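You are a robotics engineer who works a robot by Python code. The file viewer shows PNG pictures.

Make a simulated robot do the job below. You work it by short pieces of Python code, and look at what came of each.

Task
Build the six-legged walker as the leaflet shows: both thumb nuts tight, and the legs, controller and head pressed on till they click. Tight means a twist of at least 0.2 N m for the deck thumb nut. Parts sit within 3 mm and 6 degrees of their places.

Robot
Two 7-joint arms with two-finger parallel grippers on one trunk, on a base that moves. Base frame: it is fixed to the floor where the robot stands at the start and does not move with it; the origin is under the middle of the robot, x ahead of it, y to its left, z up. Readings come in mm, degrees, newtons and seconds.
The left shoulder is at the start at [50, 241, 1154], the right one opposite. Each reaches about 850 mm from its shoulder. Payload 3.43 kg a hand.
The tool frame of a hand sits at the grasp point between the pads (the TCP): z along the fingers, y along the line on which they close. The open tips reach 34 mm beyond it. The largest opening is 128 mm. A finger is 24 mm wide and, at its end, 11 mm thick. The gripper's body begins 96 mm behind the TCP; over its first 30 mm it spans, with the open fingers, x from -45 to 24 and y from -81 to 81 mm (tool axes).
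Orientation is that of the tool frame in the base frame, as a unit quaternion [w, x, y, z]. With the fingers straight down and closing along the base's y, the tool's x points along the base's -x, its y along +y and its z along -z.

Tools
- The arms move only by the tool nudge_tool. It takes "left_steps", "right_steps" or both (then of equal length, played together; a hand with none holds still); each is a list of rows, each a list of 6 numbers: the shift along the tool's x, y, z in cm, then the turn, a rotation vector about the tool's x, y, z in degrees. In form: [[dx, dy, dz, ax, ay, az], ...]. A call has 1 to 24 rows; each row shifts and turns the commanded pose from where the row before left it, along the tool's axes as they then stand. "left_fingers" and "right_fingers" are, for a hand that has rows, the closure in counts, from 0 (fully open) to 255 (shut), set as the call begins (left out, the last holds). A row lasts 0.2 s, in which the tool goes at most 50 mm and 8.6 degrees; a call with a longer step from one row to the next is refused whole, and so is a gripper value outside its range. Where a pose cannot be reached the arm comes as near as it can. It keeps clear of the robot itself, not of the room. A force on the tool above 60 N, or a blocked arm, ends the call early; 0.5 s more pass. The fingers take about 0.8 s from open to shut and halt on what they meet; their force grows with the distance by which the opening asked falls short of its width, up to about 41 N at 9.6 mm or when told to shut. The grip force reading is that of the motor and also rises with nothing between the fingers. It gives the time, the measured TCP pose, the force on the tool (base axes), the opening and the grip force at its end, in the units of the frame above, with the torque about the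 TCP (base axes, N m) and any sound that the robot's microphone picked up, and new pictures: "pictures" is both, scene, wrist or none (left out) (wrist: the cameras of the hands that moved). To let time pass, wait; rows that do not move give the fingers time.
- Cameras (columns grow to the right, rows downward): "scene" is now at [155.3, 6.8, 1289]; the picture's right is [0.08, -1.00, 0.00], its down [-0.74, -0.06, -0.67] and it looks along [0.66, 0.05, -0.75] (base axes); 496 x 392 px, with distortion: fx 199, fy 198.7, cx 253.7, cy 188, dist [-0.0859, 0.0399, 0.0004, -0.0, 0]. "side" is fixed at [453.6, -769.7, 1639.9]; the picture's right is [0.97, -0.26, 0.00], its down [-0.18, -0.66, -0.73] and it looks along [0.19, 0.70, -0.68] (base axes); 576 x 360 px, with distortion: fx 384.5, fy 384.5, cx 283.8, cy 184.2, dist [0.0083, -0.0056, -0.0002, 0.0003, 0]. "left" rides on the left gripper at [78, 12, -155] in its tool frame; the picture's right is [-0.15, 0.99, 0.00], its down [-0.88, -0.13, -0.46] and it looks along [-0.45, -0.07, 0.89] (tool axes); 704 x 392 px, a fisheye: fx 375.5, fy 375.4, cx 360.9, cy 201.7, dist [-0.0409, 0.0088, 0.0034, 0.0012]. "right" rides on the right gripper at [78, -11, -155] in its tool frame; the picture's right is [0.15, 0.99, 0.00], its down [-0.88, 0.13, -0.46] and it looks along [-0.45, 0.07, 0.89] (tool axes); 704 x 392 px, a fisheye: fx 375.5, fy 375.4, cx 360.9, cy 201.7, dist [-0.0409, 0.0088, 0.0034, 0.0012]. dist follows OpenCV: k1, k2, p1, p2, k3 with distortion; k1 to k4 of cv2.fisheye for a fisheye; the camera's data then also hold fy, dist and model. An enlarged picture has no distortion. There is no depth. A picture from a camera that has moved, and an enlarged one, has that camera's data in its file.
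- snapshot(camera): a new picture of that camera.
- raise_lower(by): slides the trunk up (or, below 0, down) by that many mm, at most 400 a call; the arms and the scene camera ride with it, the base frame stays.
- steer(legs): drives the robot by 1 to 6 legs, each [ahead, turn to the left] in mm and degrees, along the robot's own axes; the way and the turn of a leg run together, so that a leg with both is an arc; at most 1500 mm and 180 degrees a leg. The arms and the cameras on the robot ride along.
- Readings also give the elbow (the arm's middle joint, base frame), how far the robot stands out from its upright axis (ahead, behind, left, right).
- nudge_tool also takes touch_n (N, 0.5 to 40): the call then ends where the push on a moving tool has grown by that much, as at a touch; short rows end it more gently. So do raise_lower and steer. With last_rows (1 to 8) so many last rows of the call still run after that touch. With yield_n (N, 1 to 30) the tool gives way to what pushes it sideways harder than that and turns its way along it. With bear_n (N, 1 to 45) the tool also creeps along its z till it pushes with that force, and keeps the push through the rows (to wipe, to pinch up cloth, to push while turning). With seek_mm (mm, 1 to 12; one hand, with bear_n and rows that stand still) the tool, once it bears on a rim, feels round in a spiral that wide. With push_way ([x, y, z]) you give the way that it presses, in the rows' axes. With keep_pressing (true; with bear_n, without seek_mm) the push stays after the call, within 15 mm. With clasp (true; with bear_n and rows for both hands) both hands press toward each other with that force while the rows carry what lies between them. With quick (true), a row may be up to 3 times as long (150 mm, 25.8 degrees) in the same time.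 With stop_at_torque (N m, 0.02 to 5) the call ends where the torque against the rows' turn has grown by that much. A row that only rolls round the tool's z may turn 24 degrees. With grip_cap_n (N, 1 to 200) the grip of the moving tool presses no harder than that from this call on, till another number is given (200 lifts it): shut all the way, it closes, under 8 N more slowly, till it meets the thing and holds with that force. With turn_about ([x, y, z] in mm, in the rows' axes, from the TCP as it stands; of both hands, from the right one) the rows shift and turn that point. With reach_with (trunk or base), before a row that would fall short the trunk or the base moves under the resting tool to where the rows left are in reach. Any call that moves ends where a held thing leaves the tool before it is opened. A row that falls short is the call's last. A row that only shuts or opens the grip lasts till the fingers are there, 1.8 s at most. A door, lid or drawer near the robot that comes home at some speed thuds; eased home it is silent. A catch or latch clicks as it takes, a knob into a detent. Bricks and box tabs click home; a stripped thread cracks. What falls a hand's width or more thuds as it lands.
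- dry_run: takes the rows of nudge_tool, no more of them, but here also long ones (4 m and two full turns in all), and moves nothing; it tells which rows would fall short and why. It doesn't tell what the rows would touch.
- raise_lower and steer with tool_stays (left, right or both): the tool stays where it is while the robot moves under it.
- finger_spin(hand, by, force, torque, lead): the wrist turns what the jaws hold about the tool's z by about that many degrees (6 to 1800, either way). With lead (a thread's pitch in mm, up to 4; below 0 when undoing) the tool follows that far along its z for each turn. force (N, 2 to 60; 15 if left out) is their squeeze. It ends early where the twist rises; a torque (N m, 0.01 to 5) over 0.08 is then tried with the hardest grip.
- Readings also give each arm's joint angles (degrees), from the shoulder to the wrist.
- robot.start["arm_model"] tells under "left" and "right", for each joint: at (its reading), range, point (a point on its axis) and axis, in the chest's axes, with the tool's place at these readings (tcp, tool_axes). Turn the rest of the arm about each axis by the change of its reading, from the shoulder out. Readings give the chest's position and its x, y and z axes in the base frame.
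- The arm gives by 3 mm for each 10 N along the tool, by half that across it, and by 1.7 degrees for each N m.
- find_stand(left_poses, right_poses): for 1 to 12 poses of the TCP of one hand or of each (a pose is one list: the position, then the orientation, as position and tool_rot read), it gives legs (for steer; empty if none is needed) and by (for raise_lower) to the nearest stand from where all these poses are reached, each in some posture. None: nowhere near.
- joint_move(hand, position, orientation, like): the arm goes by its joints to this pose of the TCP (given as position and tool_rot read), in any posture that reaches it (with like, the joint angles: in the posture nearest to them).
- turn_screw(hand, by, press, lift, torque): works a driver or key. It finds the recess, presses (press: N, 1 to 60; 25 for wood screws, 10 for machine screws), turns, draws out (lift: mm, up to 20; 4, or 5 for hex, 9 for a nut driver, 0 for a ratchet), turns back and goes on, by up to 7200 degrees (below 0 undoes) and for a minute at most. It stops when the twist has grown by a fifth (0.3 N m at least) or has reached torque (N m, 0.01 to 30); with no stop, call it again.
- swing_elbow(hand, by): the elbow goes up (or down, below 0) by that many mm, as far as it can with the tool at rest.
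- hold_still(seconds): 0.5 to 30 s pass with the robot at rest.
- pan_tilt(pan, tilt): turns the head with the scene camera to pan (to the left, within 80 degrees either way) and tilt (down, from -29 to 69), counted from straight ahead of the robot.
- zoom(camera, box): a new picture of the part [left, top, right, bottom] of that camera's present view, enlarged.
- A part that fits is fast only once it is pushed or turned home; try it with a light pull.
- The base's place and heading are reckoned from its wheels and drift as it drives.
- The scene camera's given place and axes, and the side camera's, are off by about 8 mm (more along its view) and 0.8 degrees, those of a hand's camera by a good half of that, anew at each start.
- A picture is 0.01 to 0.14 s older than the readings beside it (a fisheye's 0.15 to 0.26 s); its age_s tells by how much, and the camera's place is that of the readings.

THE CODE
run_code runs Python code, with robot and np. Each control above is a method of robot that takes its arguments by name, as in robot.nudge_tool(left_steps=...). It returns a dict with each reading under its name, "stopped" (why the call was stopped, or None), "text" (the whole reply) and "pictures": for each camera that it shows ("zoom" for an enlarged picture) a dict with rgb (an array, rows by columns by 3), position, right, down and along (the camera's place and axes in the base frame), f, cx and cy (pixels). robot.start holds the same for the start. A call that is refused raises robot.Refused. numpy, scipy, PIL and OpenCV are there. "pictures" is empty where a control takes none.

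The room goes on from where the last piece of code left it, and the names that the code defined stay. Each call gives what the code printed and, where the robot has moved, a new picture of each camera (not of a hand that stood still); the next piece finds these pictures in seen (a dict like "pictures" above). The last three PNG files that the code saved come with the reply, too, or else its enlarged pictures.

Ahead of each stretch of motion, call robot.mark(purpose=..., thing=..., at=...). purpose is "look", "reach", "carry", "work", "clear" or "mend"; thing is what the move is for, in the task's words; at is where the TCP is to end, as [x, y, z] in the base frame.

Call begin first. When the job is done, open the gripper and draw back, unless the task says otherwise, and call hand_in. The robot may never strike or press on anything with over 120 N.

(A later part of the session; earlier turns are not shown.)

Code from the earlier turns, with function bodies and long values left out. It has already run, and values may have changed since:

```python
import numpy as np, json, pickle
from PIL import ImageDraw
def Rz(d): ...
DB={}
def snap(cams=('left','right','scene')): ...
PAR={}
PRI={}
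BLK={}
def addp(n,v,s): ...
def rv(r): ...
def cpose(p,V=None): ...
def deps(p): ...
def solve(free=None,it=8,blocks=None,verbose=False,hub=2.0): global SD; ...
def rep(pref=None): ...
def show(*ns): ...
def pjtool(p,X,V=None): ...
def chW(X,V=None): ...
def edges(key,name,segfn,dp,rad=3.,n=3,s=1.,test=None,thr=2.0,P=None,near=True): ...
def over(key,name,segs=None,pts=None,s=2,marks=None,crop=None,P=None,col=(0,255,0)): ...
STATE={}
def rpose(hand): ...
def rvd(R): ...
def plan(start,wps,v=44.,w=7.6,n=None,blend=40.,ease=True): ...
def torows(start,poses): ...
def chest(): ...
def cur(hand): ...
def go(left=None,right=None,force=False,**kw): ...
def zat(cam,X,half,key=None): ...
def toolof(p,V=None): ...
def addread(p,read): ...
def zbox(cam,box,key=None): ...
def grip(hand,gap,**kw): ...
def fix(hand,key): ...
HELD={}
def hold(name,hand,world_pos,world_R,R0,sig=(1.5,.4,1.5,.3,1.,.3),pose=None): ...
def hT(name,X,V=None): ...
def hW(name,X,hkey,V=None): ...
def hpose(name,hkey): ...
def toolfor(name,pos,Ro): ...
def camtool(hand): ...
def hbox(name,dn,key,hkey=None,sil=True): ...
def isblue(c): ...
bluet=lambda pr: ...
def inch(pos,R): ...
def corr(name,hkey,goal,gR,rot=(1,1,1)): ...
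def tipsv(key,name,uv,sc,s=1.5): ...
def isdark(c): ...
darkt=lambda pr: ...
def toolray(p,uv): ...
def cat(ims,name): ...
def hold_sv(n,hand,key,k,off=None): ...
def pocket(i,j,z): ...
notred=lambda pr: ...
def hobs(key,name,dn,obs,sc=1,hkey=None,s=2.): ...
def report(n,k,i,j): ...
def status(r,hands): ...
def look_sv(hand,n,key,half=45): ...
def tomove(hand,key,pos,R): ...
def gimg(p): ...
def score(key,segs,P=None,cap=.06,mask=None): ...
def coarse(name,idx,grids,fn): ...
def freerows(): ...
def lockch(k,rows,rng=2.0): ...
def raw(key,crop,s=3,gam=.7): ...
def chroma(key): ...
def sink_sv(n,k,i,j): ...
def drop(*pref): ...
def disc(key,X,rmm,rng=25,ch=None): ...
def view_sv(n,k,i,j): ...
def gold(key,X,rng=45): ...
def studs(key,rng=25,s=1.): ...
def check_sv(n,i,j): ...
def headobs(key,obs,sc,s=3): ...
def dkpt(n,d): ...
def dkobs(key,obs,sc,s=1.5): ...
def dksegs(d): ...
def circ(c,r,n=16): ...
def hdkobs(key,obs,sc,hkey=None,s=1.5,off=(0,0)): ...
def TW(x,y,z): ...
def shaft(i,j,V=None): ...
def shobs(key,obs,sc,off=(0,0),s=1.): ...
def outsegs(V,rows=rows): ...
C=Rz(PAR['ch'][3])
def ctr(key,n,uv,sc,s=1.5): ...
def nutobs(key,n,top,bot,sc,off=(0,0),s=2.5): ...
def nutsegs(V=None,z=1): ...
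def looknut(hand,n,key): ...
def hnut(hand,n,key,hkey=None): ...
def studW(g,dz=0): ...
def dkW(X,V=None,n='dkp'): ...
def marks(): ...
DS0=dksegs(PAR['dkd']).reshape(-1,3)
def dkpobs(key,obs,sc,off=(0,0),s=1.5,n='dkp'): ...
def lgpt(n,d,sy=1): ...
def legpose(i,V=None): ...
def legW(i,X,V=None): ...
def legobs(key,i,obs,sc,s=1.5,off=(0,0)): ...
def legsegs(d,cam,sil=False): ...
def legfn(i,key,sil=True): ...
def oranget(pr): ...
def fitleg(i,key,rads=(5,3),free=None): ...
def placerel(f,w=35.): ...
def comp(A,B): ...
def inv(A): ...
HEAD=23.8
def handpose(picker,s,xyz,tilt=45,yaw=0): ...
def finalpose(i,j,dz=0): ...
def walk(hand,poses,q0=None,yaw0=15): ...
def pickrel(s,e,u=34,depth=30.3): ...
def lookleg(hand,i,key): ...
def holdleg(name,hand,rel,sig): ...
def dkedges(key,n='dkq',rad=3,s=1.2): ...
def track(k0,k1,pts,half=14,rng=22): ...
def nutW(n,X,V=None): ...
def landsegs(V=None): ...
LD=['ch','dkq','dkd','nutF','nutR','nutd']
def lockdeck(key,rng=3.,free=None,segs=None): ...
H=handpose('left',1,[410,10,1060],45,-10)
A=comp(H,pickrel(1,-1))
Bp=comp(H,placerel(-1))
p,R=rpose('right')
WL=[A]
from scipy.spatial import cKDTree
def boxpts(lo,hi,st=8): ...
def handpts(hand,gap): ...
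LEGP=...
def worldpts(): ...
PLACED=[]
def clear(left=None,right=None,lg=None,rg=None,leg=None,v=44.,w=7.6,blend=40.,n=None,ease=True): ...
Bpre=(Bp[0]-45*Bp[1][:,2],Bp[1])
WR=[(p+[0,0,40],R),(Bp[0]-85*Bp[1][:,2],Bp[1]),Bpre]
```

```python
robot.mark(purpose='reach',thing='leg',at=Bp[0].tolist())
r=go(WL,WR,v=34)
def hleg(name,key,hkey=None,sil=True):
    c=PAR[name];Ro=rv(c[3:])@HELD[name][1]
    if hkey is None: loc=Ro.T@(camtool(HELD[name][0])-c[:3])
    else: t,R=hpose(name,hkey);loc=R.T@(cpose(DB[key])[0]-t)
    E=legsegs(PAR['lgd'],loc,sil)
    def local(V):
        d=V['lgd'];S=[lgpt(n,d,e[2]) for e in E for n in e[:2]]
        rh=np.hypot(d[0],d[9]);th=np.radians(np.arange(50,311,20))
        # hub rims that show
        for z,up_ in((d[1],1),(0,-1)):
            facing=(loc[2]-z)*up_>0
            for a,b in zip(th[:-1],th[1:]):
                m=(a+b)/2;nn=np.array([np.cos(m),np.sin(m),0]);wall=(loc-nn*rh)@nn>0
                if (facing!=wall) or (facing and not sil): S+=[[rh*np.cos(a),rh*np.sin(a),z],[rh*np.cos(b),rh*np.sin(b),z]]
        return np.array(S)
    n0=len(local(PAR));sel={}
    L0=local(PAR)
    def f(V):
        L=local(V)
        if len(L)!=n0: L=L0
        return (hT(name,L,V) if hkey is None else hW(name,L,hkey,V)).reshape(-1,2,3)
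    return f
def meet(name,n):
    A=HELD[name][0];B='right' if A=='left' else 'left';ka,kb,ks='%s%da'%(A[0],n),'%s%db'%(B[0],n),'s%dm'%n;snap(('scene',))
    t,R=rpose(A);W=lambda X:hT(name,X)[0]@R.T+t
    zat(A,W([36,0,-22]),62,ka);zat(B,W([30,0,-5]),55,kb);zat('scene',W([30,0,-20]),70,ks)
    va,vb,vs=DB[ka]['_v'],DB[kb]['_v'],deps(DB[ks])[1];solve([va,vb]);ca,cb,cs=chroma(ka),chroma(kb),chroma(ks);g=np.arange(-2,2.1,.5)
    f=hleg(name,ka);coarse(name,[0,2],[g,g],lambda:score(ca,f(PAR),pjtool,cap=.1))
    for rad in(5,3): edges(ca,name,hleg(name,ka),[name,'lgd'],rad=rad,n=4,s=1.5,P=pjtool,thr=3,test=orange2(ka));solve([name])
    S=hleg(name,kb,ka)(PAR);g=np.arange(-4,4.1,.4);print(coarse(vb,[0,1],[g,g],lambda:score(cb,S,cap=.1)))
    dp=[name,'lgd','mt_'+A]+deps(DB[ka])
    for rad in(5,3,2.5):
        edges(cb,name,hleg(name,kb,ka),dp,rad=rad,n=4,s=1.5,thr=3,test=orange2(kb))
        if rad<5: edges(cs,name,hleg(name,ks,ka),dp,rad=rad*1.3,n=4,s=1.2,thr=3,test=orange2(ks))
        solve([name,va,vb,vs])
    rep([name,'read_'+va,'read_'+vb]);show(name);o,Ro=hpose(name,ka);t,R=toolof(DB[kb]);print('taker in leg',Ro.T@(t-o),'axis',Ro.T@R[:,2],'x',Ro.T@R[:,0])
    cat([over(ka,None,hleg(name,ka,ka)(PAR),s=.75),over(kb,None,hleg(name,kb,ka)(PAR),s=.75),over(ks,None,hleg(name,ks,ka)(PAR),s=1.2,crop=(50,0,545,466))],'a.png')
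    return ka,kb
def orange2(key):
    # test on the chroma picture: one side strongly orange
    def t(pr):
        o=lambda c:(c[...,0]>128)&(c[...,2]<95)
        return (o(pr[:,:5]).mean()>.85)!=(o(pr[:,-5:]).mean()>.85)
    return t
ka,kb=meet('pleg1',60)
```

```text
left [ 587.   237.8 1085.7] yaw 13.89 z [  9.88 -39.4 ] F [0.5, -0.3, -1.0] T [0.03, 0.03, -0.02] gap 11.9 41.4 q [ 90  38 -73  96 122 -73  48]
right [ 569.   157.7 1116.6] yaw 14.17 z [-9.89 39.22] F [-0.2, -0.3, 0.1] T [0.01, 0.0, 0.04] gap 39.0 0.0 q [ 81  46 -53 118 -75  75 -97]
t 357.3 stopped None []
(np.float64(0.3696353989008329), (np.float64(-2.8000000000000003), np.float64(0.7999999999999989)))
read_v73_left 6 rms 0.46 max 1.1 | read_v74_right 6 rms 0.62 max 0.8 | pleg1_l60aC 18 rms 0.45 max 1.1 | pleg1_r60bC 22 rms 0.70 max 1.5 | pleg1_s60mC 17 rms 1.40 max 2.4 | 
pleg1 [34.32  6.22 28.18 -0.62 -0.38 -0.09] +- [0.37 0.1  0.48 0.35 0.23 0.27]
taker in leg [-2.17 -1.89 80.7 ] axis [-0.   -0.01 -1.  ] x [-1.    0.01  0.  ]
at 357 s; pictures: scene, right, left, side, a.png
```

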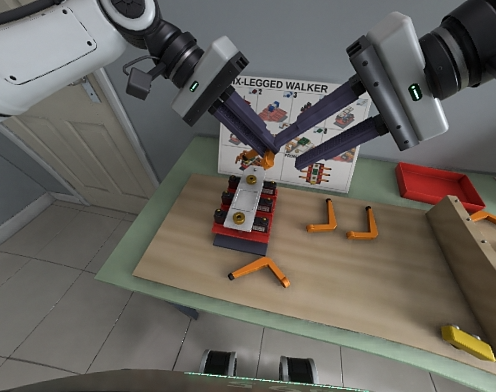

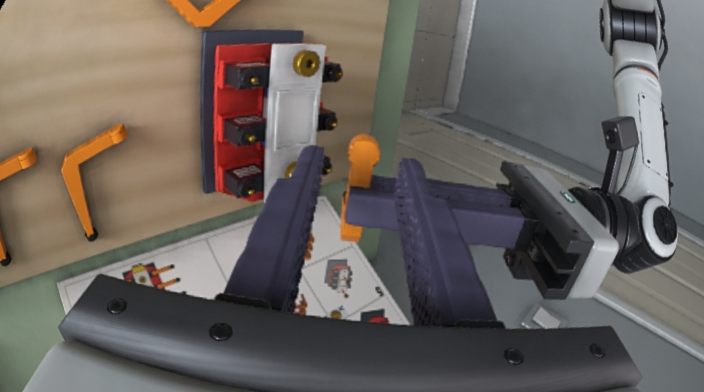

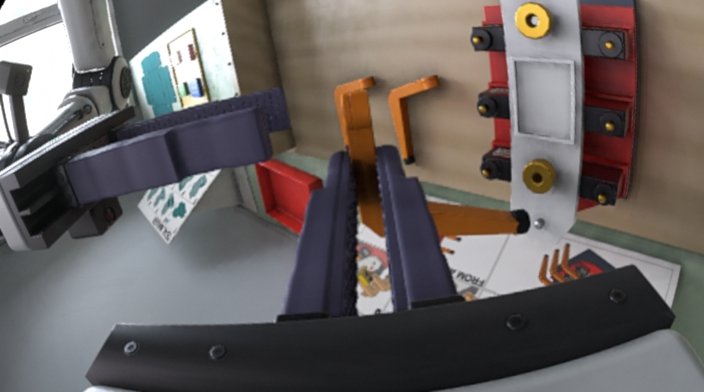

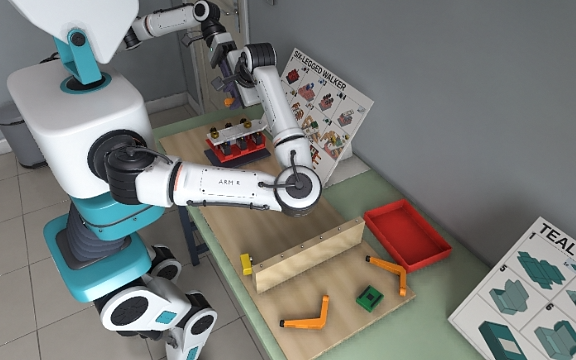

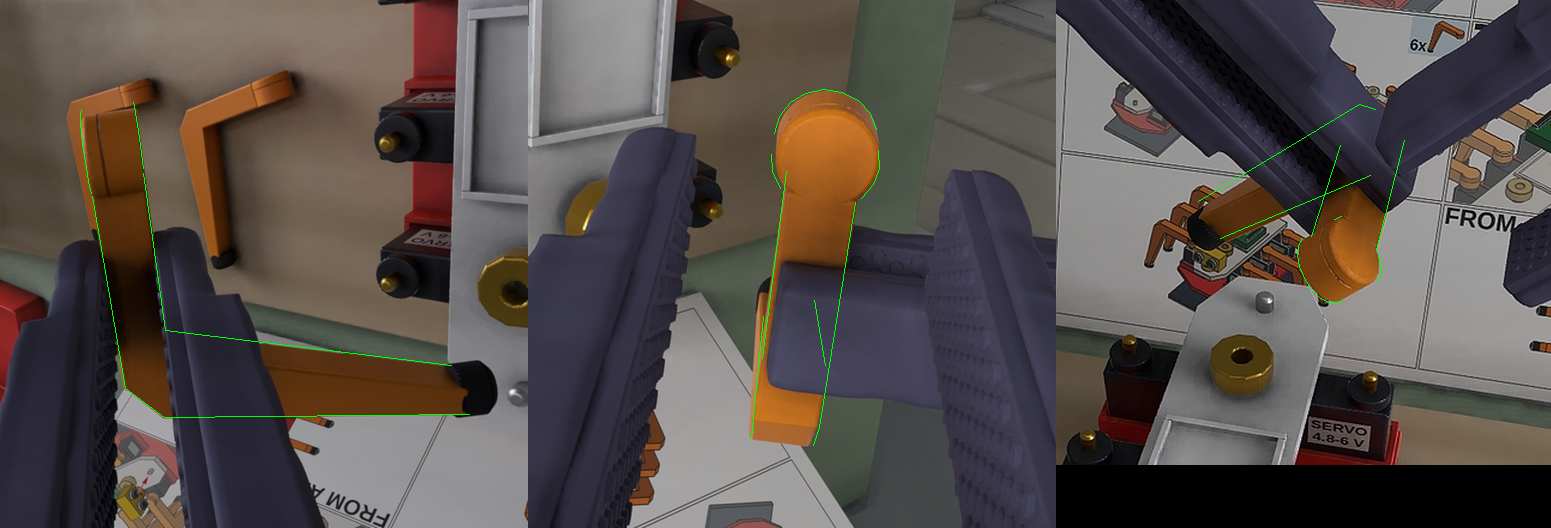

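```python
def take(name,ka,kb,f,new):
    A=HELD[name][0];B='right' if A=='left' else 'left';L=hpose(name,ka);tg=tomove(B,kb,*comp(L,placerel(f,36)))
    robot.mark(purpose='reach',thing='leg',at=tg[0].tolist())
    go(**{B:[(tg[0]-16*tg[1][:,2],tg[1]),tg]},v=16,blend=10,pictures='none')
    grip(B,0,pictures='none');print('holder F',STATE[A+'_ft_force'])
    assert 17<STATE[B+'_finger_gap']<22
    robot.mark(purpose='clear',thing='leg',at=(rpose(A)[0]-60*rpose(A)[1][:,2]).tolist())
    grip(A,36,pictures='none');snap(('left','right','scene'));status({'text':'','stopped':None},[B])
    holdleg(new,B,placerel(f,36),(1.2,.3,1.2,.5,1.,.8))
take('pleg1',ka,kb,-1,'hleg1')
def inhand(name,key,show_=True):
    hand=HELD[name][0];t,R=rpose(hand);zat(hand,t+R@hT(name,[22,0,6])[0],52,key);c=chroma(key);g=np.arange(-2.5,2.6,.25)
    f=hleg(name,key);print(coarse(name,[0,5],[g,np.arange(-2,2.1,.5)],lambda:score(c,f(PAR),pjtool,cap=.1)))
    for rad in(5,3): edges(c,name,hleg(name,key),[name,'lgd'],rad=rad,n=5,s=1.5,P=pjtool,thr=3,test=orange2(key));solve([name])
    rep([name+'_'+key]);show(name);return over(key,None,hleg(name,key,sil=False)(PAR),s=1,P=pjtool,marks=None)
im=inhand('hleg1','r61');zat('left',rpose('right')[0]+36*rpose('right')[1][:,2],45,'l61');solve([DB['l61']['_v'],DB['r61']['_v']])
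cat([im,over('l61',None,hleg('hleg1','l61','r61')(PAR),s=1)],'a.png')
```

```text
right [ 564.2  189.5 1086.8] yaw 14.18 z [-9.78 39.67] F [-0.7, -0.5, 0.6] T [0.01, 0.0, 0.0] gap 39.0 0.1 q [ 79  42 -57 118 -82  71 -95]
t 358.6 stopped None []
right [ 564.   189.6 1086.9] yaw 14.18 z [-9.78 39.75] F [-0.2, 0.7, 1.0] T [0.06, 0.0, 0.01] gap 19.0 40.6 q [ 78  42 -57 118 -82  71 -95]
t 359.4 stopped None []
holder F [-0.1, -0.9, -1.1]
left [ 586.7  237.7 1085.2] yaw 13.79 z [  9.84 -39.34] F [-0.1, 0.5, 0.2] T [0.03, 0.04, -0.01] gap 35.7 0.1 q [ 90  38 -73  96 122 -73  48]
t 360.2 stopped None []
right [ 564.2  189.4 1086.5] yaw 14.17 z [-9.94 39.58] F [1.3, 0.8, -0.2] T [0.0, -0.01, 0.0] gap 19.0 41.0 q [ 79  42 -57 118 -82  71 -95]
t None stopped None ['']
(np.float64(0.2887786843085953), (np.float64(1.0), np.float64(1.0)))
hleg1_r61C 14 rms 0.83 max 1.8 | 
hleg1 [ 0.47  0.08 37.73 -0.21 -0.13  0.6 ] +- [0.36 0.14 0.96 0.45 0.98 0.32]
at 360 s; pictures: scene, right, left, side, a.png
```

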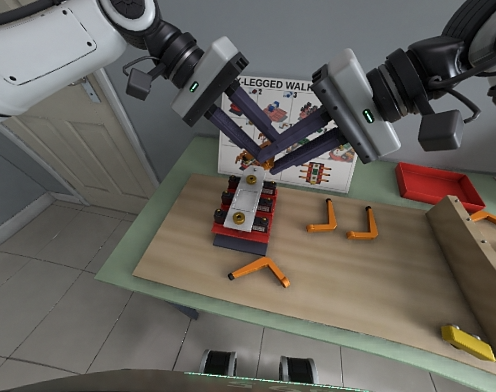

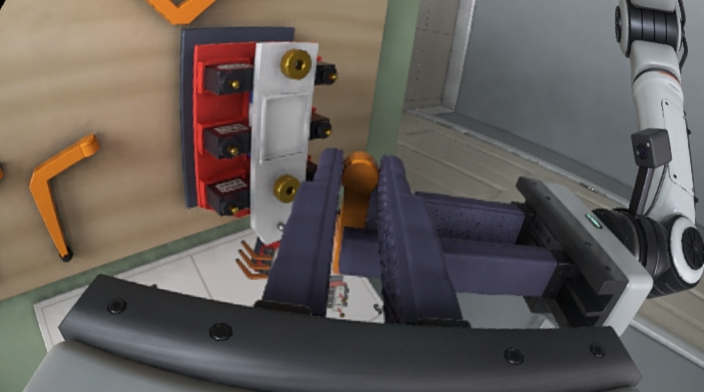

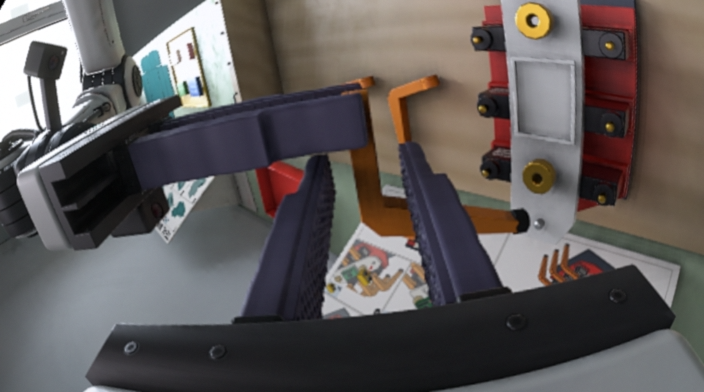

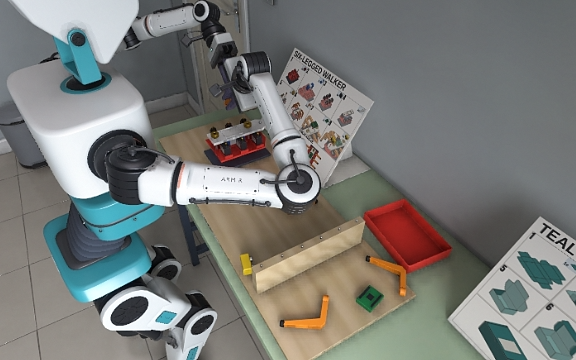

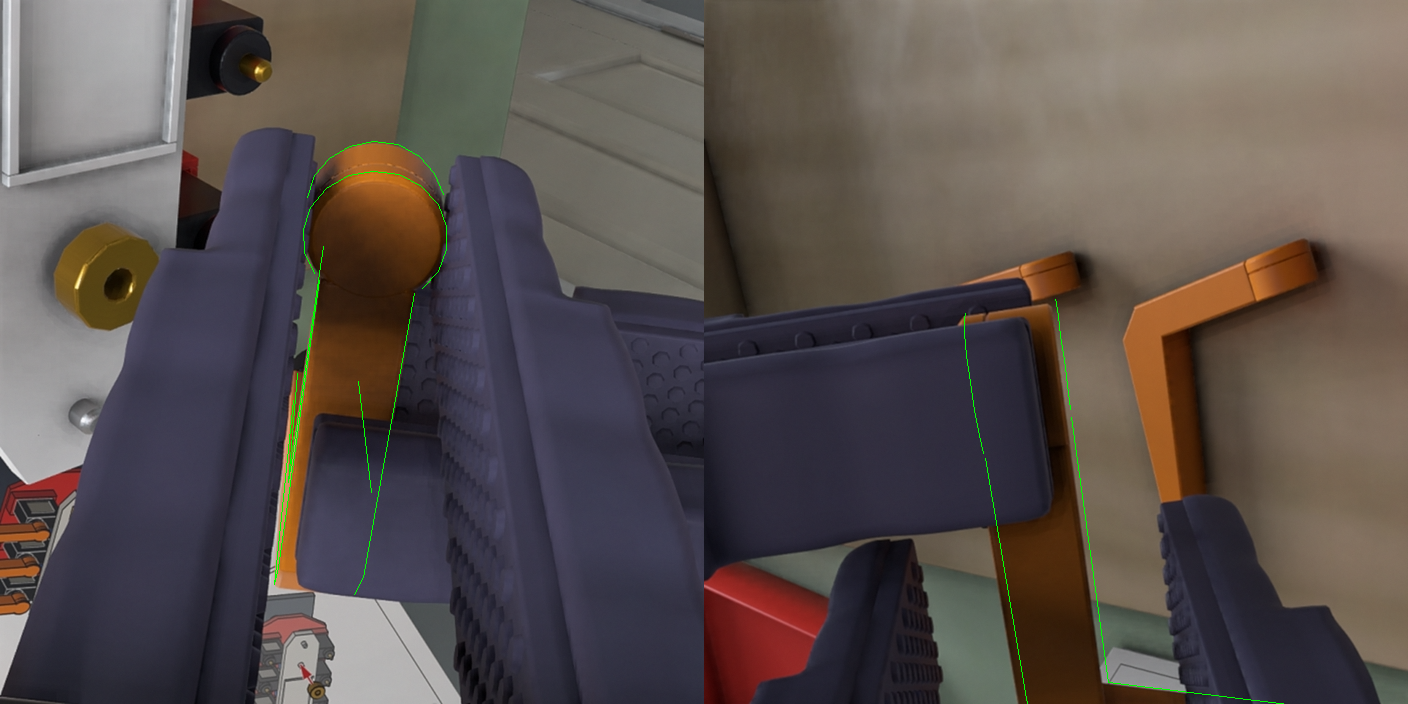

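```python
def sideview(name,key,hkey):
    c=chroma(key);hand=HELD[name][0]
    for rad in(7,4): edges(c,name,hleg(name,key,hkey),[name,'lgd','mt_'+hand]+deps(DB[hkey]),rad=rad,n=4,s=2.5,thr=3,test=orange2(key));solve([name,deps(DB[key])[1],DB[hkey]['_v']])
sideview('hleg1','l61','r61');show('hleg1')
def hoverpose(name,i,j,dz=6): return toolfor(name,shaft(i,j)+[0,0,dz],Rz(PAR['ch'][3]+90*j))
hov=hoverpose('hleg1',1,-1);p,R=rpose('right');pl,Rl=rpose('left')
H2=handpose('right',1,[410,-10,1060],45,-25);B2=comp(H2,placerel(1));Lwait=(B2[0]-190*B2[1][:,2]+[0,0,-50],B2[1])
WR=[(p+22*Rl[:,2],R),(hov[0]+[0,0,50],hov[1]),hov];WL=[(pl-50*Rl[:,2],Rl),Lwait]
o_=clear(WL,WR,leg='hleg1',v=32,blend=25);go(WL,WR,dry=True,v=32,blend=25)
```

```text
hleg1 [ 0.7   0.05 37.03 -0.33 -0.42  0.61] +- [0.21 0.14 0.53 0.42 0.34 0.32]
hands [8, 8, 13, 19, 25, 32, 38, 44, 42, 42, 37, 15, 4, 2, 2, 1, 1, 2]
L-world [101, 106, 113, 119, 126, 132, 137, 142, 147, 151, 156, 161, 167, 173, 179, 185, 190, 191]
R-world [49, 36, 26, 16, 13, 11, 10, 17, 25, 32, 38, 43, 48, 52, 50, 30, 13, 6]
board [159, 146, 136, 126, 116, 108, 100, 93, 87, 82, 78, 75, 73, 72, 71, 52, 29, 22]
18 rows every row is in reach
left sim [  97.26   35.73  -66.38   67.06  131.13 -105.22   24.47] 0.0008665563509746573
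right sim [100.9   10.27 -95.79  75.91 -78.23  88.65 -16.99] 0.0026986531824332366
at 360 s; pictures: scene, side
```

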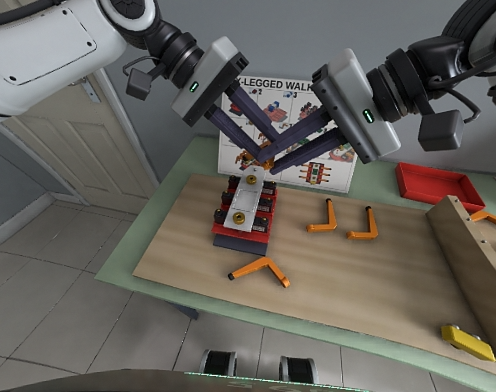

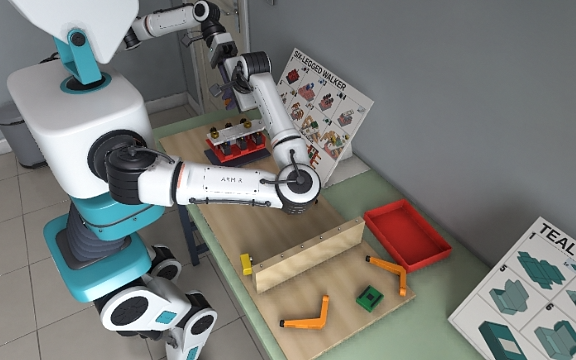

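```python
def chestW(x,y,z): o,_=chest();return np.r_[o[:2],0]+Rz(HEAD)@np.array([x,y,z],float)
Lwait=(chestW(400,235,1120),B2[1])
WR=[(p+15*Rl[:,2],R),(hov[0]+[0,0,85],hov[1]),hov];WL=[(pl-55*Rl[:,2],Rl),Lwait]
o_=clear(WL,WR,leg='hleg1',v=32,blend=30)
if o_[0,3:].min()>20 and o_[2,:-2].min()>18:
    robot.mark(purpose='carry',thing='leg',at=hov[0].tolist())
    r=go(WL,WR,v=32,blend=30)
```

```text
hands [8, 6, 15, 25, 35, 44, 55, 70, 88, 85, 79, 75, 80, 81, 93, 107, 113, 116]
L-world [102, 110, 121, 131, 137, 138, 138, 139, 142, 145, 149, 151, 155, 160, 166, 173, 179, 181]
R-world [49, 39, 31, 23, 21, 21, 19, 23, 31, 38, 45, 52, 58, 63, 59, 31, 13, 6]
board [159, 149, 140, 133, 125, 119, 114, 109, 106, 104, 103, 103, 104, 105, 86, 54, 30, 22]
left [ 454.7  416.6 1119.1] yaw -1.17 z [ -0.93 -40.63] F [1.6, 0.6, -0.3] T [0.0, -0.01, -0.01] gap 35.7 0.1 q [  90   60  -66   89  136 -105   20]
right [646.  229.2 975.7] yaw -74.22 z [-0.23  0.46] F [-0.7, -0.2, -0.6] T [0.04, 0.0, 0.01] gap 19.0 41.5 q [ 94  10 -86  75 -87  96 -16]
t 364.3 stopped None []
at 364 s; pictures: scene, right, left, side
```

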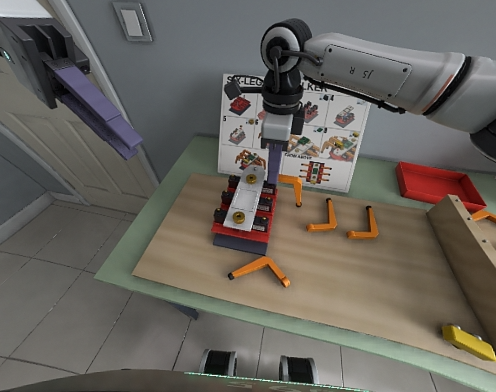

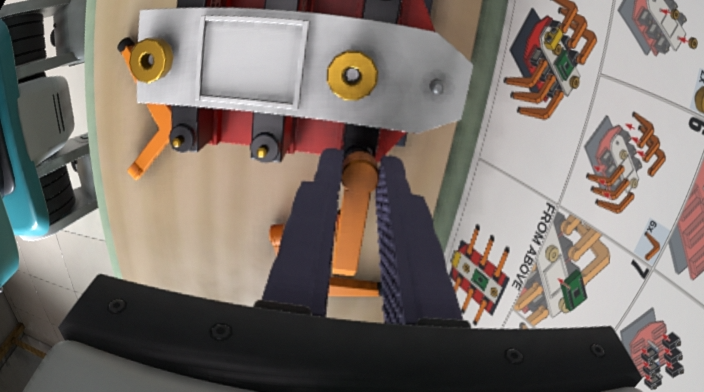

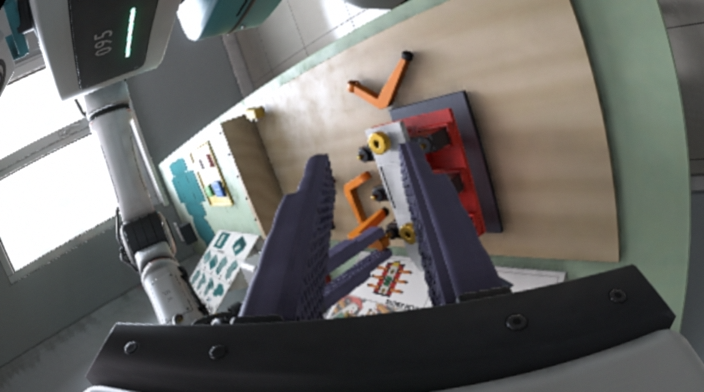

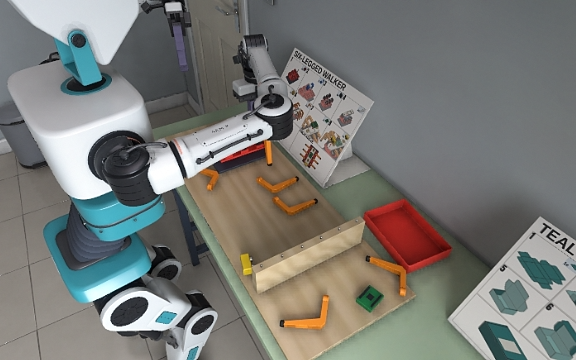

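```python
def check_leg(name,i,j,n,extra=None):
    hand=HELD[name][0];k='%s%d'%(hand[0],n);kz=k+'z';ks='s%d'%n;snap(('scene',));t,R=rpose(hand)
    c=shaft(i,j);cen=.5*c+.5*chW([.6*i*55,0,35])[0]
    zat(hand,cen,85,k);zat('scene',chW([i*50,j*55,25])[0],85,ks);vs=deps(DB[ks])[1];v=DB[k]['_v']
    print('lock',lockdeck(k),lockdeck(ks,1.));drop(name)
    PRI[name]=(PAR[name].copy(),np.array([.8,.3,.6,.4,.7,.6]))
    inhand(name,kz);cs=chroma(ks);dp=[name,'lgd','mt_'+hand]+deps(DB[k])
    for rad in(5,3): edges(cs,name,hleg(name,ks,k),dp,rad=rad,n=4,s=1.2,thr=3,test=orange2(ks));solve([name,v,vs])
    rep(['land_'+k,'land_'+ks,name,'read_'+v]);show(name);o,Ro=hpose(name,k);G=finalpose(i,j)[1];print('hub-shaft a,b,z',C.T@(o-c),'rot',C.T@rvd(Ro@G.T))
    SH=[shaft(a,b) for a in(-1,0,1) for b in(-1,1)]
    cat([over(k,None,np.r_[landsegs(),hleg(name,k,k,False)(PAR)],s=1.15,pts=SH),over(ks,None,np.r_[landsegs(),hleg(name,ks,k)(PAR)],s=1.6,pts=SH)],'a.png')
    return k
k=check_leg('hleg1',1,-1,62)
```

```text
Traceback (most recent call last):
  File "code99", line 14, in <module>
    k=check_leg('hleg1',1,-1,62)
  File "code99", line 6, in check_leg
    print('lock',lockdeck(k),lockdeck(ks,1.));drop(name)
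                             ~~~~~~~~^^^^^^^
  File "code93", line 18, in lockdeck
    v=deps(DB[key])[1];segs=segs or landsegs;solve([v]);S=segs(PAR);g=np.arange(-rng,rng+.01,.25);c=chroma(key)
                                             ~~~~~^^^^^
  File "code13", line 48, in solve
    if np.abs(dx).max()<2e-3:break
       ~~~~~~~~~~~~~~^^
ValueError: zero-size array to reduction operation maximum which has no identity
at 364 s; pictures: 360_zoom.png, 361_zoom.png
```

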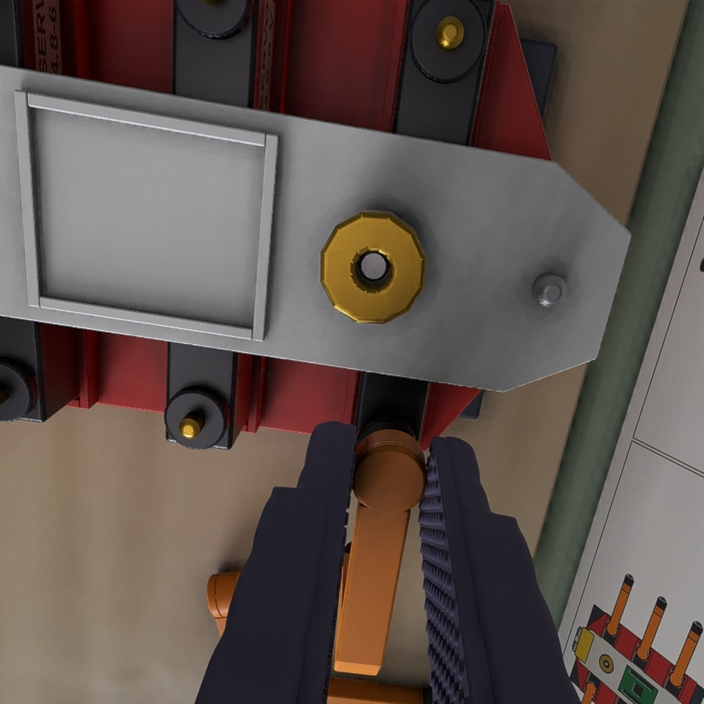

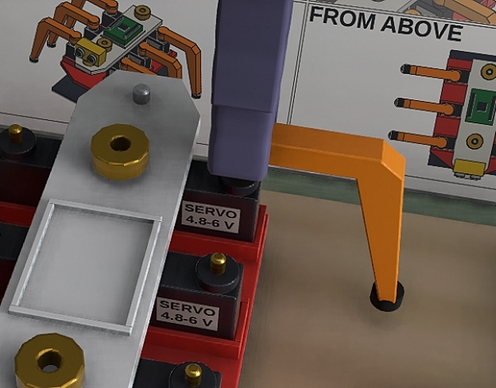

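```python
_solve=solve
def solve(free=None,**kw):
    if free is not None and not any(n in free for f,d in BLK.values() for n in d): return
    return _solve(free,**kw)
k=check_leg('hleg1',1,-1,62)
```

```text
lock (np.float64(0.5868637575122229), (np.float64(-0.5), np.float64(-0.25))) (np.float64(0.7523249814829707), (np.float64(0.75), np.float64(0.5)))
(np.float64(0.427110281817191), (np.float64(0.25), np.float64(0.5)))
hleg1_r62zC 18 rms 0.70 max 1.4 | 
hleg1 [ 1.65 -0.02 37.24 -0.49 -0.74  0.83] +- [0.36 0.11 0.53 0.24 0.67 0.16]
read_v78_right 6 rms 1.00 max 2.3 | land_r62 66 rms 0.69 max 1.9 | land_s62 68 rms 0.65 max 1.5 | hleg1_r62zC 18 rms 0.71 max 1.4 | hleg1_s62C 18 rms 0.50 max 1.0 | 
hleg1 [ 1.66 -0.03 37.07 -0.49 -0.76  0.82] +- [0.21 0.11 0.31 0.23 0.26 0.16]
hub-shaft a,b,z [1.39 1.76 5.53] rot [-0.27 -0.43 -0.08]
at 364 s; pictures: a.png
```

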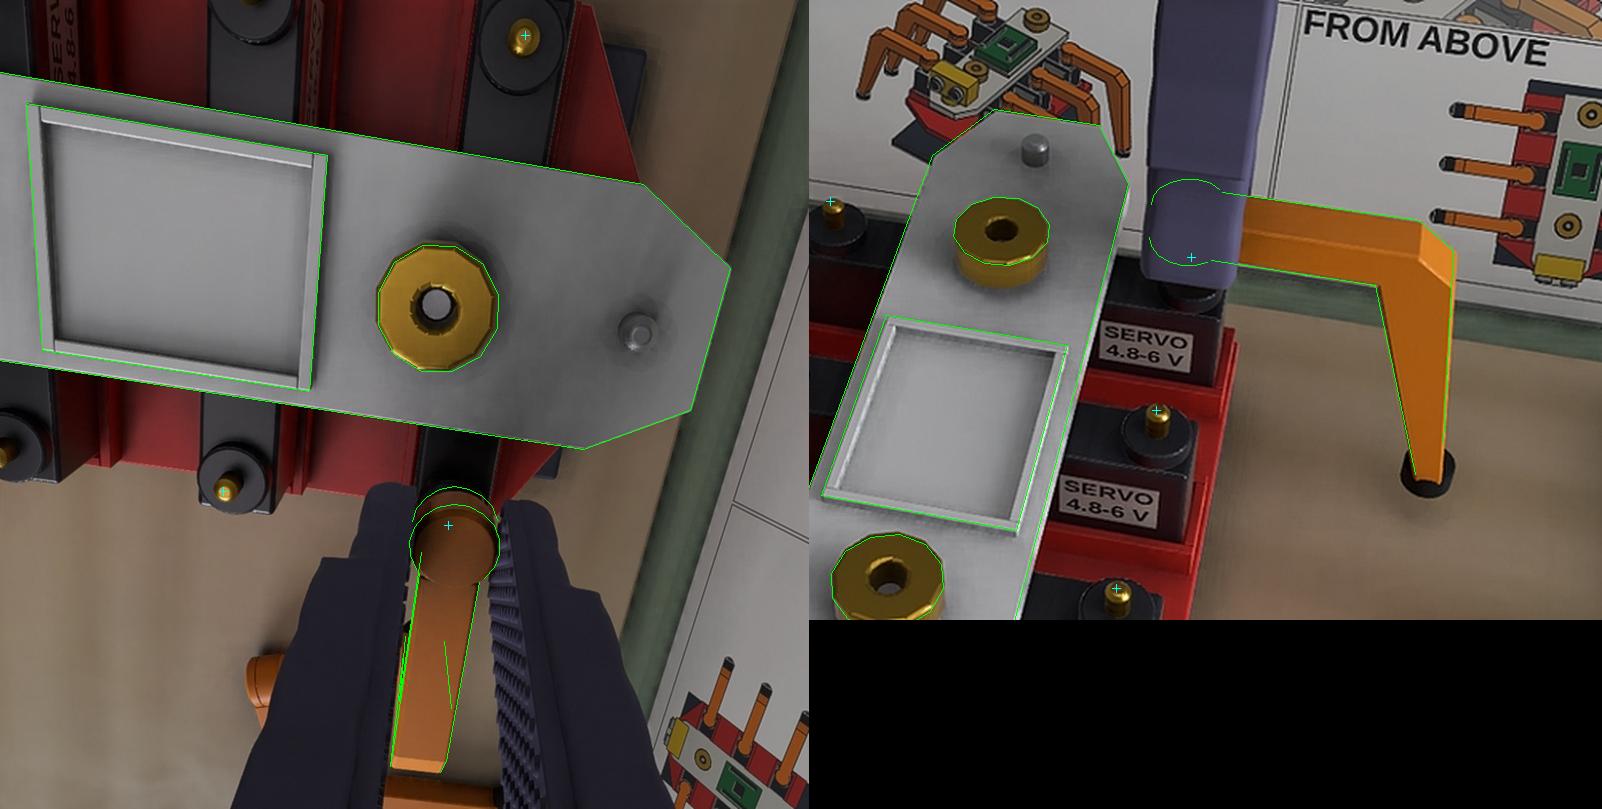

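```python
im=over('r62z',None,hleg('hleg1','r62z',sil=False)(PAR),s=2,P=pjtool);dr=ImageDraw.Draw(im)
for u in (DB['r62zC']['_m_hleg1']+.5)*2-.5: dr.ellipse([u[0]-3,u[1]-3,u[0]+3,u[1]+3],fill=(255,255,0))
cat([im.crop((480,200,1000,1300)),raw('r62z',(270,110,490,330),3,.6)],'a.png')
```

```text
at 364 s; pictures: a.png
```

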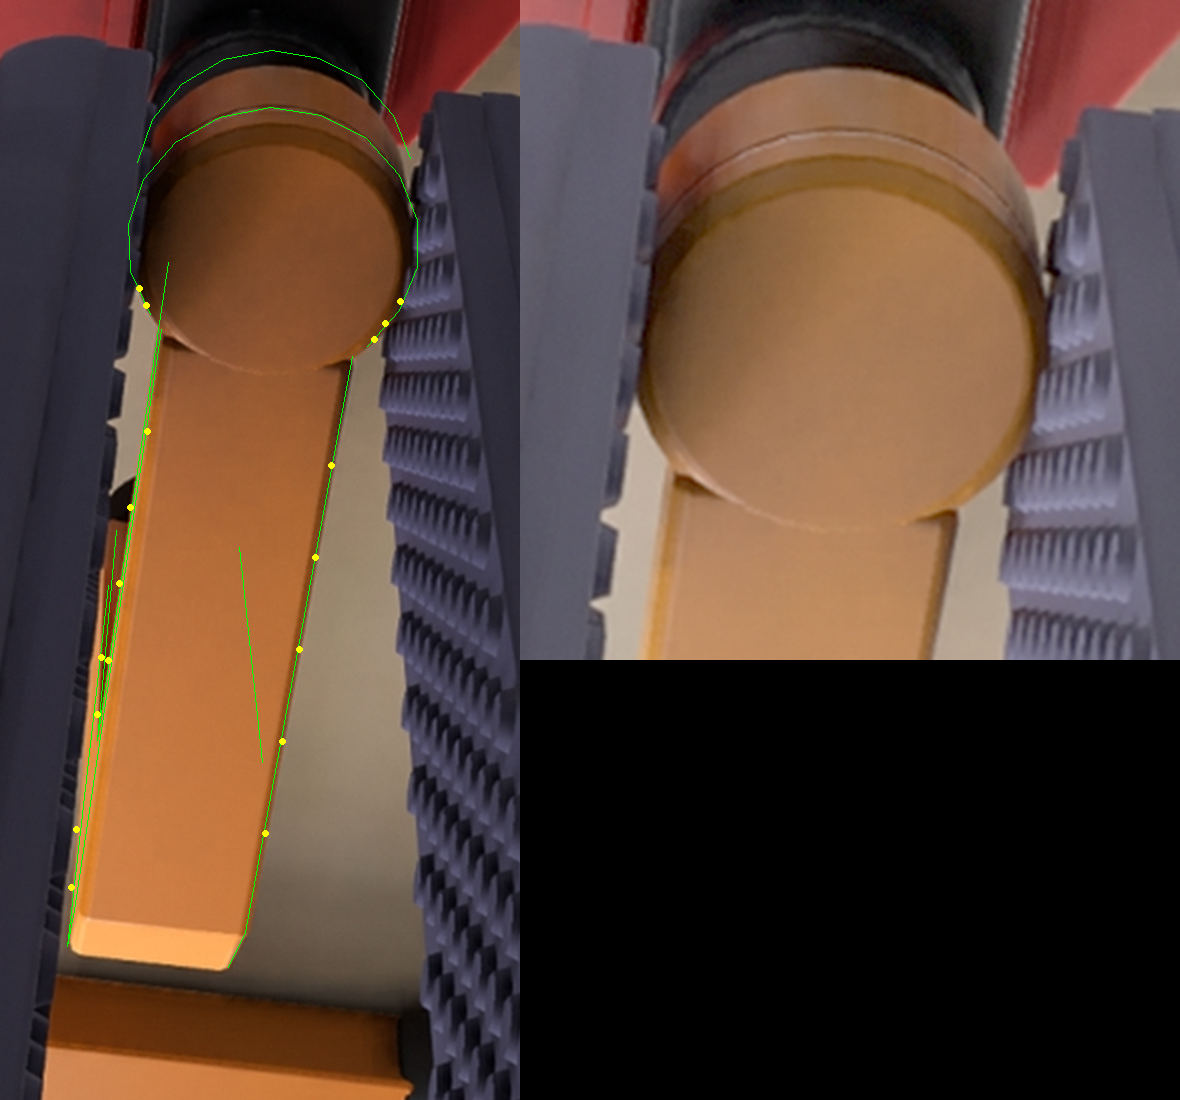

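```python
PAR['lgd'][10]=9.6;PRI['lgd'][0][10]=9.6;PRI['lgd'][1][10]=.3
def hleg(name,key,hkey=None,sil=True):
    c=PAR[name];Ro=rv(c[3:])@HELD[name][1]
    if hkey is None: loc=Ro.T@(camtool(HELD[name][0])-c[:3])
    else: t,R=hpose(name,hkey);loc=R.T@(cpose(DB[key])[0]-t)
    E=legsegs(PAR['lgd'],loc,sil);top=loc[2]>150 and abs(loc[1])<40
    if top: E=[e for e in E if e[0] in('B','C')]
    th=np.radians(np.arange(50,311,20));arcs=[]
    for lev,up_ in((1,1),(0,-1)):
        facing=(loc[2]-lev*12.2)*up_>0
        for a,b in zip(th[:-1],th[1:]):
            m=(a+b)/2;nn=np.array([np.cos(m),np.sin(m),0]);wall=(loc-nn*9.6)@nn>0
            if (facing!=wall) or (facing and not sil): arcs.append((a,b,lev))
    def f(V):
        d=V['lgd'];S=[lgpt(n,d,e[2]) for e in E for n in e[:2]];rh=d[10]*1.008
        for a,b,lev in arcs: z=.2+lev*(d[1]-.9);S+=[[rh*np.cos(a),rh*np.sin(a),z],[rh*np.cos(b),rh*np.sin(b),z]]
        if top:
            S+=[lgpt('K',d,.8),lgpt('K',d,-.8)]
            if not sil:S+=[lgpt('C',d,.8),lgpt('C',d,-.8)]
        L=np.array(S)
        return (hT(name,L,V) if hkey is None else hW(name,L,hkey,V)).reshape(-1,2,3)
    return f
def orange2(key):
    def t(pr):
        o=lambda c:(c[...,0]>112)&(c[...,2]<108)
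        return (o(pr[:,:5]).mean()>.8)!=(o(pr[:,-5:]).mean()>.8)
    return t
name='hleg1';drop('hleg1');PRI[name]=(np.array([.7,0,37,-.4,-.5,.7]),np.array([.8,.3,.6,.4,.7,.6]));PAR[name][:]=PRI[name][0]
for rad in(6,4,3):
    edges('r62zC',name,hleg(name,'r62z'),[name,'lgd'],rad=rad,n=5,s=1.5,P=pjtool,thr=2,test=orange2(0))
    edges('s62C',name,hleg(name,'s62','r62'),[name,'lgd','mt_right']+deps(DB['r62']),rad=min(rad,4),n=4,s=1.2,thr=3,test=orange2(0));solve([name,'lgd',DB['r62']['_v'],DB['s62']['_v']])
rep([name]);show(name,'lgd');o,Ro=hpose(name,'r62');print('hub-shaft a,b,z',C.T@(o-shaft(1,-1)),'rot',C.T@rvd(Ro@finalpose(1,-1)[1].T))
def hubview(name,kz):
    im=over(kz,None,hleg(name,kz,sil=False)(PAR),s=1.2,P=pjtool);dr=ImageDraw.Draw(im)
    for u in (DB[kz+'C']['_m_'+name]+.5)*1.2-.5: dr.ellipse([u[0]-2,u[1]-2,u[0]+2,u[1]+2],fill=(255,255,0))
    return im.crop((260,40,600,820))
hubview(name,'r62z').save('a.png')
```

```text
hleg1_r62zC 27 rms 0.47 max 1.5 | hleg1_s62C 18 rms 0.43 max 0.7 | 
hleg1 [ 1.38 -0.11 36.51 -0.33 -0.66  0.69] +- [0.15 0.09 0.29 0.37 0.18 0.17]
lgd [  7.55  12.2   59.25  69.81   3.38  80.32  73.25 -76.69  50.99   6.85   9.97] +- [0.06 0.05 0.11 0.09 0.1  0.1  0.11 0.11 0.09 0.05 0.06]
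hub-shaft a,b,z [1.29 1.47 5.91] rot [-0.14 -0.27  0.05]
at 364 s; pictures: a.png
```

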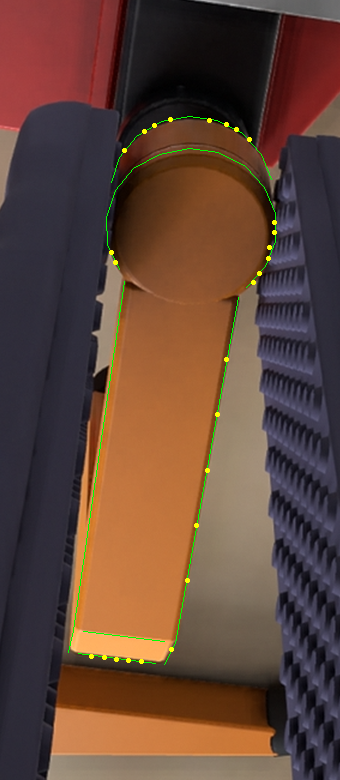

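```python
import inspect
print(cur('right'),cur('left'))
```

```text
(array([646. , 229.2, 975.7]), array([[-0.27,  0.96, -0.  ],
       [ 0.96,  0.27,  0.01],
       [ 0.01, -0.  , -1.  ]])) (array([ 454.7,  416.6, 1119.1]), array([[-1.  ,  0.01, -0.02],
       [ 0.02,  0.7 , -0.71],
       [ 0.  , -0.71, -0.7 ]]))
at 364 s; pictures: none, as the robot has not moved
```

```python
p1,R1=corr('hleg1','r62',shaft(1,-1)+[0,0,2],finalpose(1,-1)[1])
robot.mark(purpose='carry',thing='leg',at=(p1-[0,0,10.5]).tolist())
r=go(right=[(p1,R1)],n=2,pictures='none')
k=check_leg('hleg1',1,-1,63)
```

```text
right [645.  229.8 972.4] yaw -74.22 z [-0.23  0.46] F [0.4, 0.3, 0.9] T [0.01, 0.03, 0.0] gap 19.0 40.8 q [ 94  10 -86  76 -87  95 -16]
t 364.9 stopped None []
lock (np.float64(0.5707790328445096), (np.float64(0.25), np.float64(1.75))) (np.float64(0.7501849950824697), (np.float64(0.75), np.float64(0.25)))
(np.float64(0.6246300966770654), (np.float64(0.0), np.float64(0.0)))
hleg1_r63zC 27 rms 0.41 max 1.4 | 
hleg1 [ 1.44 -0.13 36.41 -0.34 -0.73  0.65] +- [0.2  0.09 0.46 0.37 0.25 0.17]
read_v80_right 6 rms 1.94 max 3.9 | land_r63 69 rms 0.79 max 1.6 | land_s63 68 rms 0.70 max 1.6 | hleg1_r63zC 27 rms 0.51 max 1.8 | hleg1_s63C 8 rms 0.97 max 1.4 | 
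hleg1 [ 1.86 -0.21 35.41 -0.2  -0.15  0.71] +- [0.16 0.09 0.34 0.37 0.18 0.16]
hub-shaft a,b,z [0.8  0.38 5.4 ] rot [ 0.36 -0.02 -0.01]
at 365 s; pictures: scene, right, side, a.png
```

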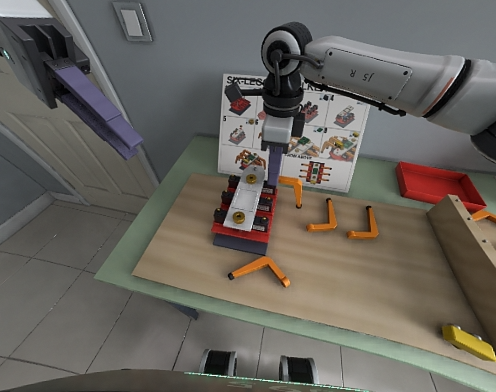

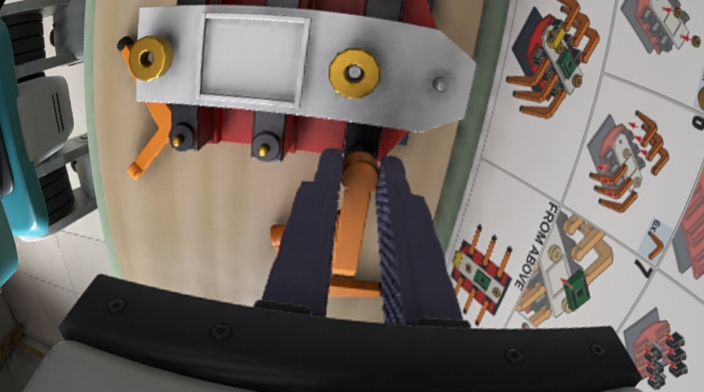

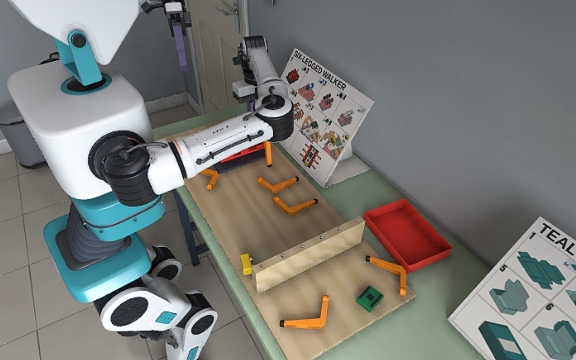

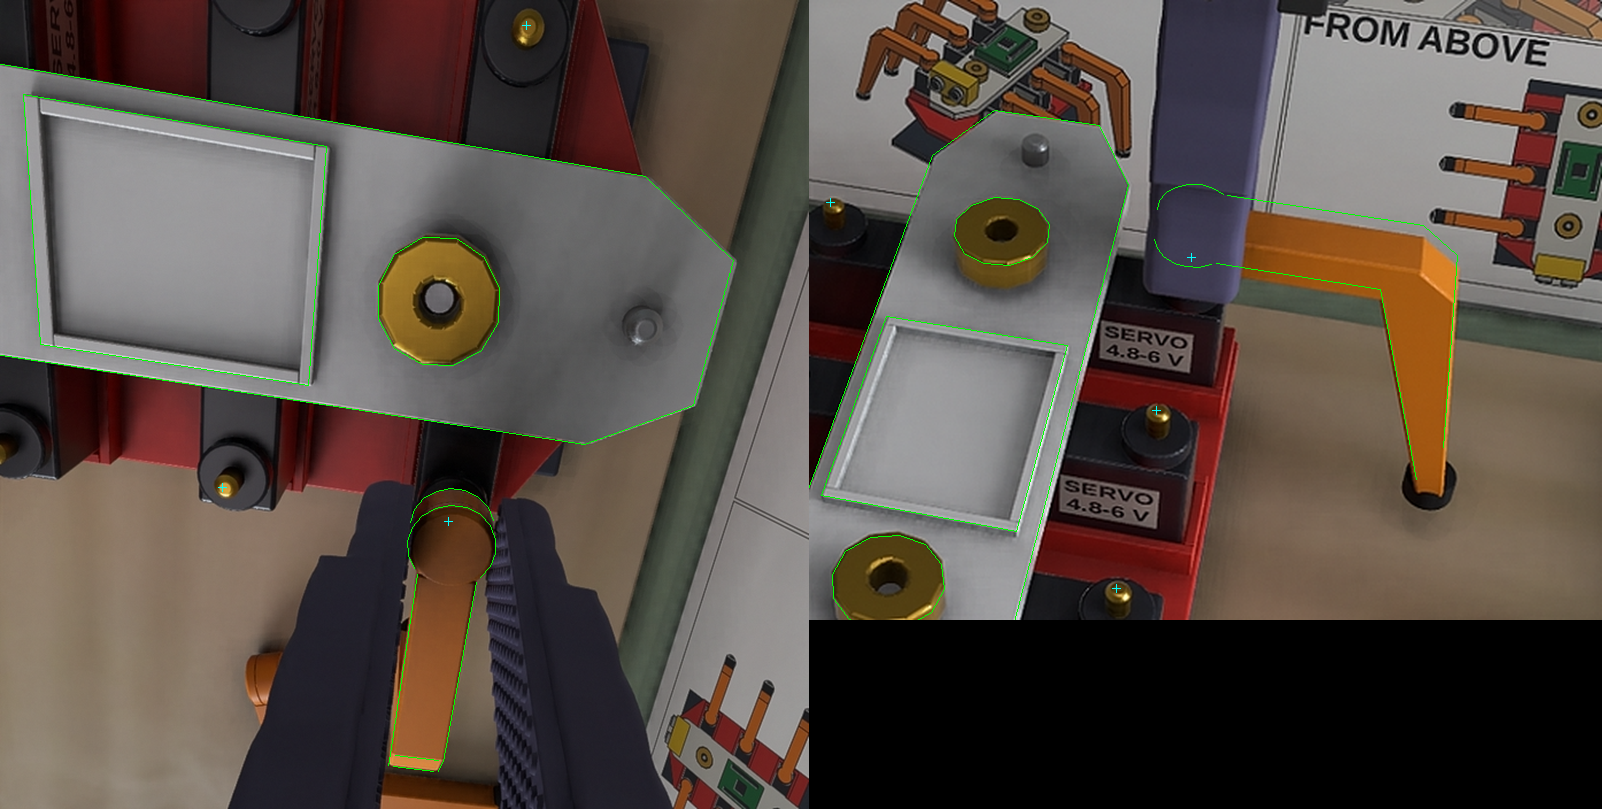

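```python
p1,R1=corr('hleg1','r63',shaft(1,-1)+[0,0,2],finalpose(1,-1)[1])
p0,R0=cur('right');print(p0,p1)
p1[2]=p0[2]-1.5
r=go(right=[(p1,R1),(p1-[0,0,14],R1)],v=3,blend=1,touch_n=5,pictures='none',ease=False)
print(r['text'])
```

```text
[645.  229.8 972.4] [644.28 229.44 969.01]
right [644.4 227.2 969.7] yaw -74.22 z [-0.23  0.46] F [1.1, 0.3, 0.9] T [0.02, 0.01, -0.05] gap 19.0 40.9 q [ 94  11 -86  77 -87  95 -16]
t 366.2 stopped stopped in row 4 (right hand): the force on the tool changed by as much as was asked; the commanded pose now lies on the row's line, as far along as the tool got []
clock: 366.2
left_position: [454.8, 416.5, 1119.1]
left_tool_rot: [-0.005, 0.009, 0.923, -0.384]
left_ft_force: [0.4, -1.3, 0.3]
left_wrist_torque: [0.02, -0.01, 0.0]
left_finger_gap: 35.7
left_gripper_force: 0.0
left_joint angles: [90.2, 60.1, -65.6, 88.7, 136.5, -104.7, 20.4]
left_elbow: [186.3, 587.1, 1164.5]
right_position: [644.4, 227.2, 969.7]
right_tool_rot: [-0.004, 0.603, 0.797, 0.002]
right_ft_force: [1.1, 0.3, 0.9]
right_wrist_torque: [0.02, 0.01, -0.05]
right_finger_gap: 19.0
right_gripper_force: 40.9
right_joint angles: [94.0, 10.6, -86.1, 76.6, -87.1, 95.0, -15.8]
right_elbow: [623.7, -70.8, 1175.6]
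right joints allow a turn about the tool's z of: [190.0, -150.0]
trunk travel left (down, up): [-325.0, 76.0]
robot x, y, heading: [182.9, 38.7, 23.8]
stands out: [564.0, 280.0, 567.0, 340.0]
chest position: [184.5, 38.3, 1153.1]
chest axes: [[0.9158, 0.4016, 0.0], [-0.4016, 0.9158, 0.0], [0.0, 0.0, 1.0]]
head pan, tilt: [4.5, 48.3]
stopped in row 4 (right hand): the force on the tool changed by as much as was asked; the commanded pose now lies on the row's line, as far along as the tool got
at 366 s; pictures: scene, side
```

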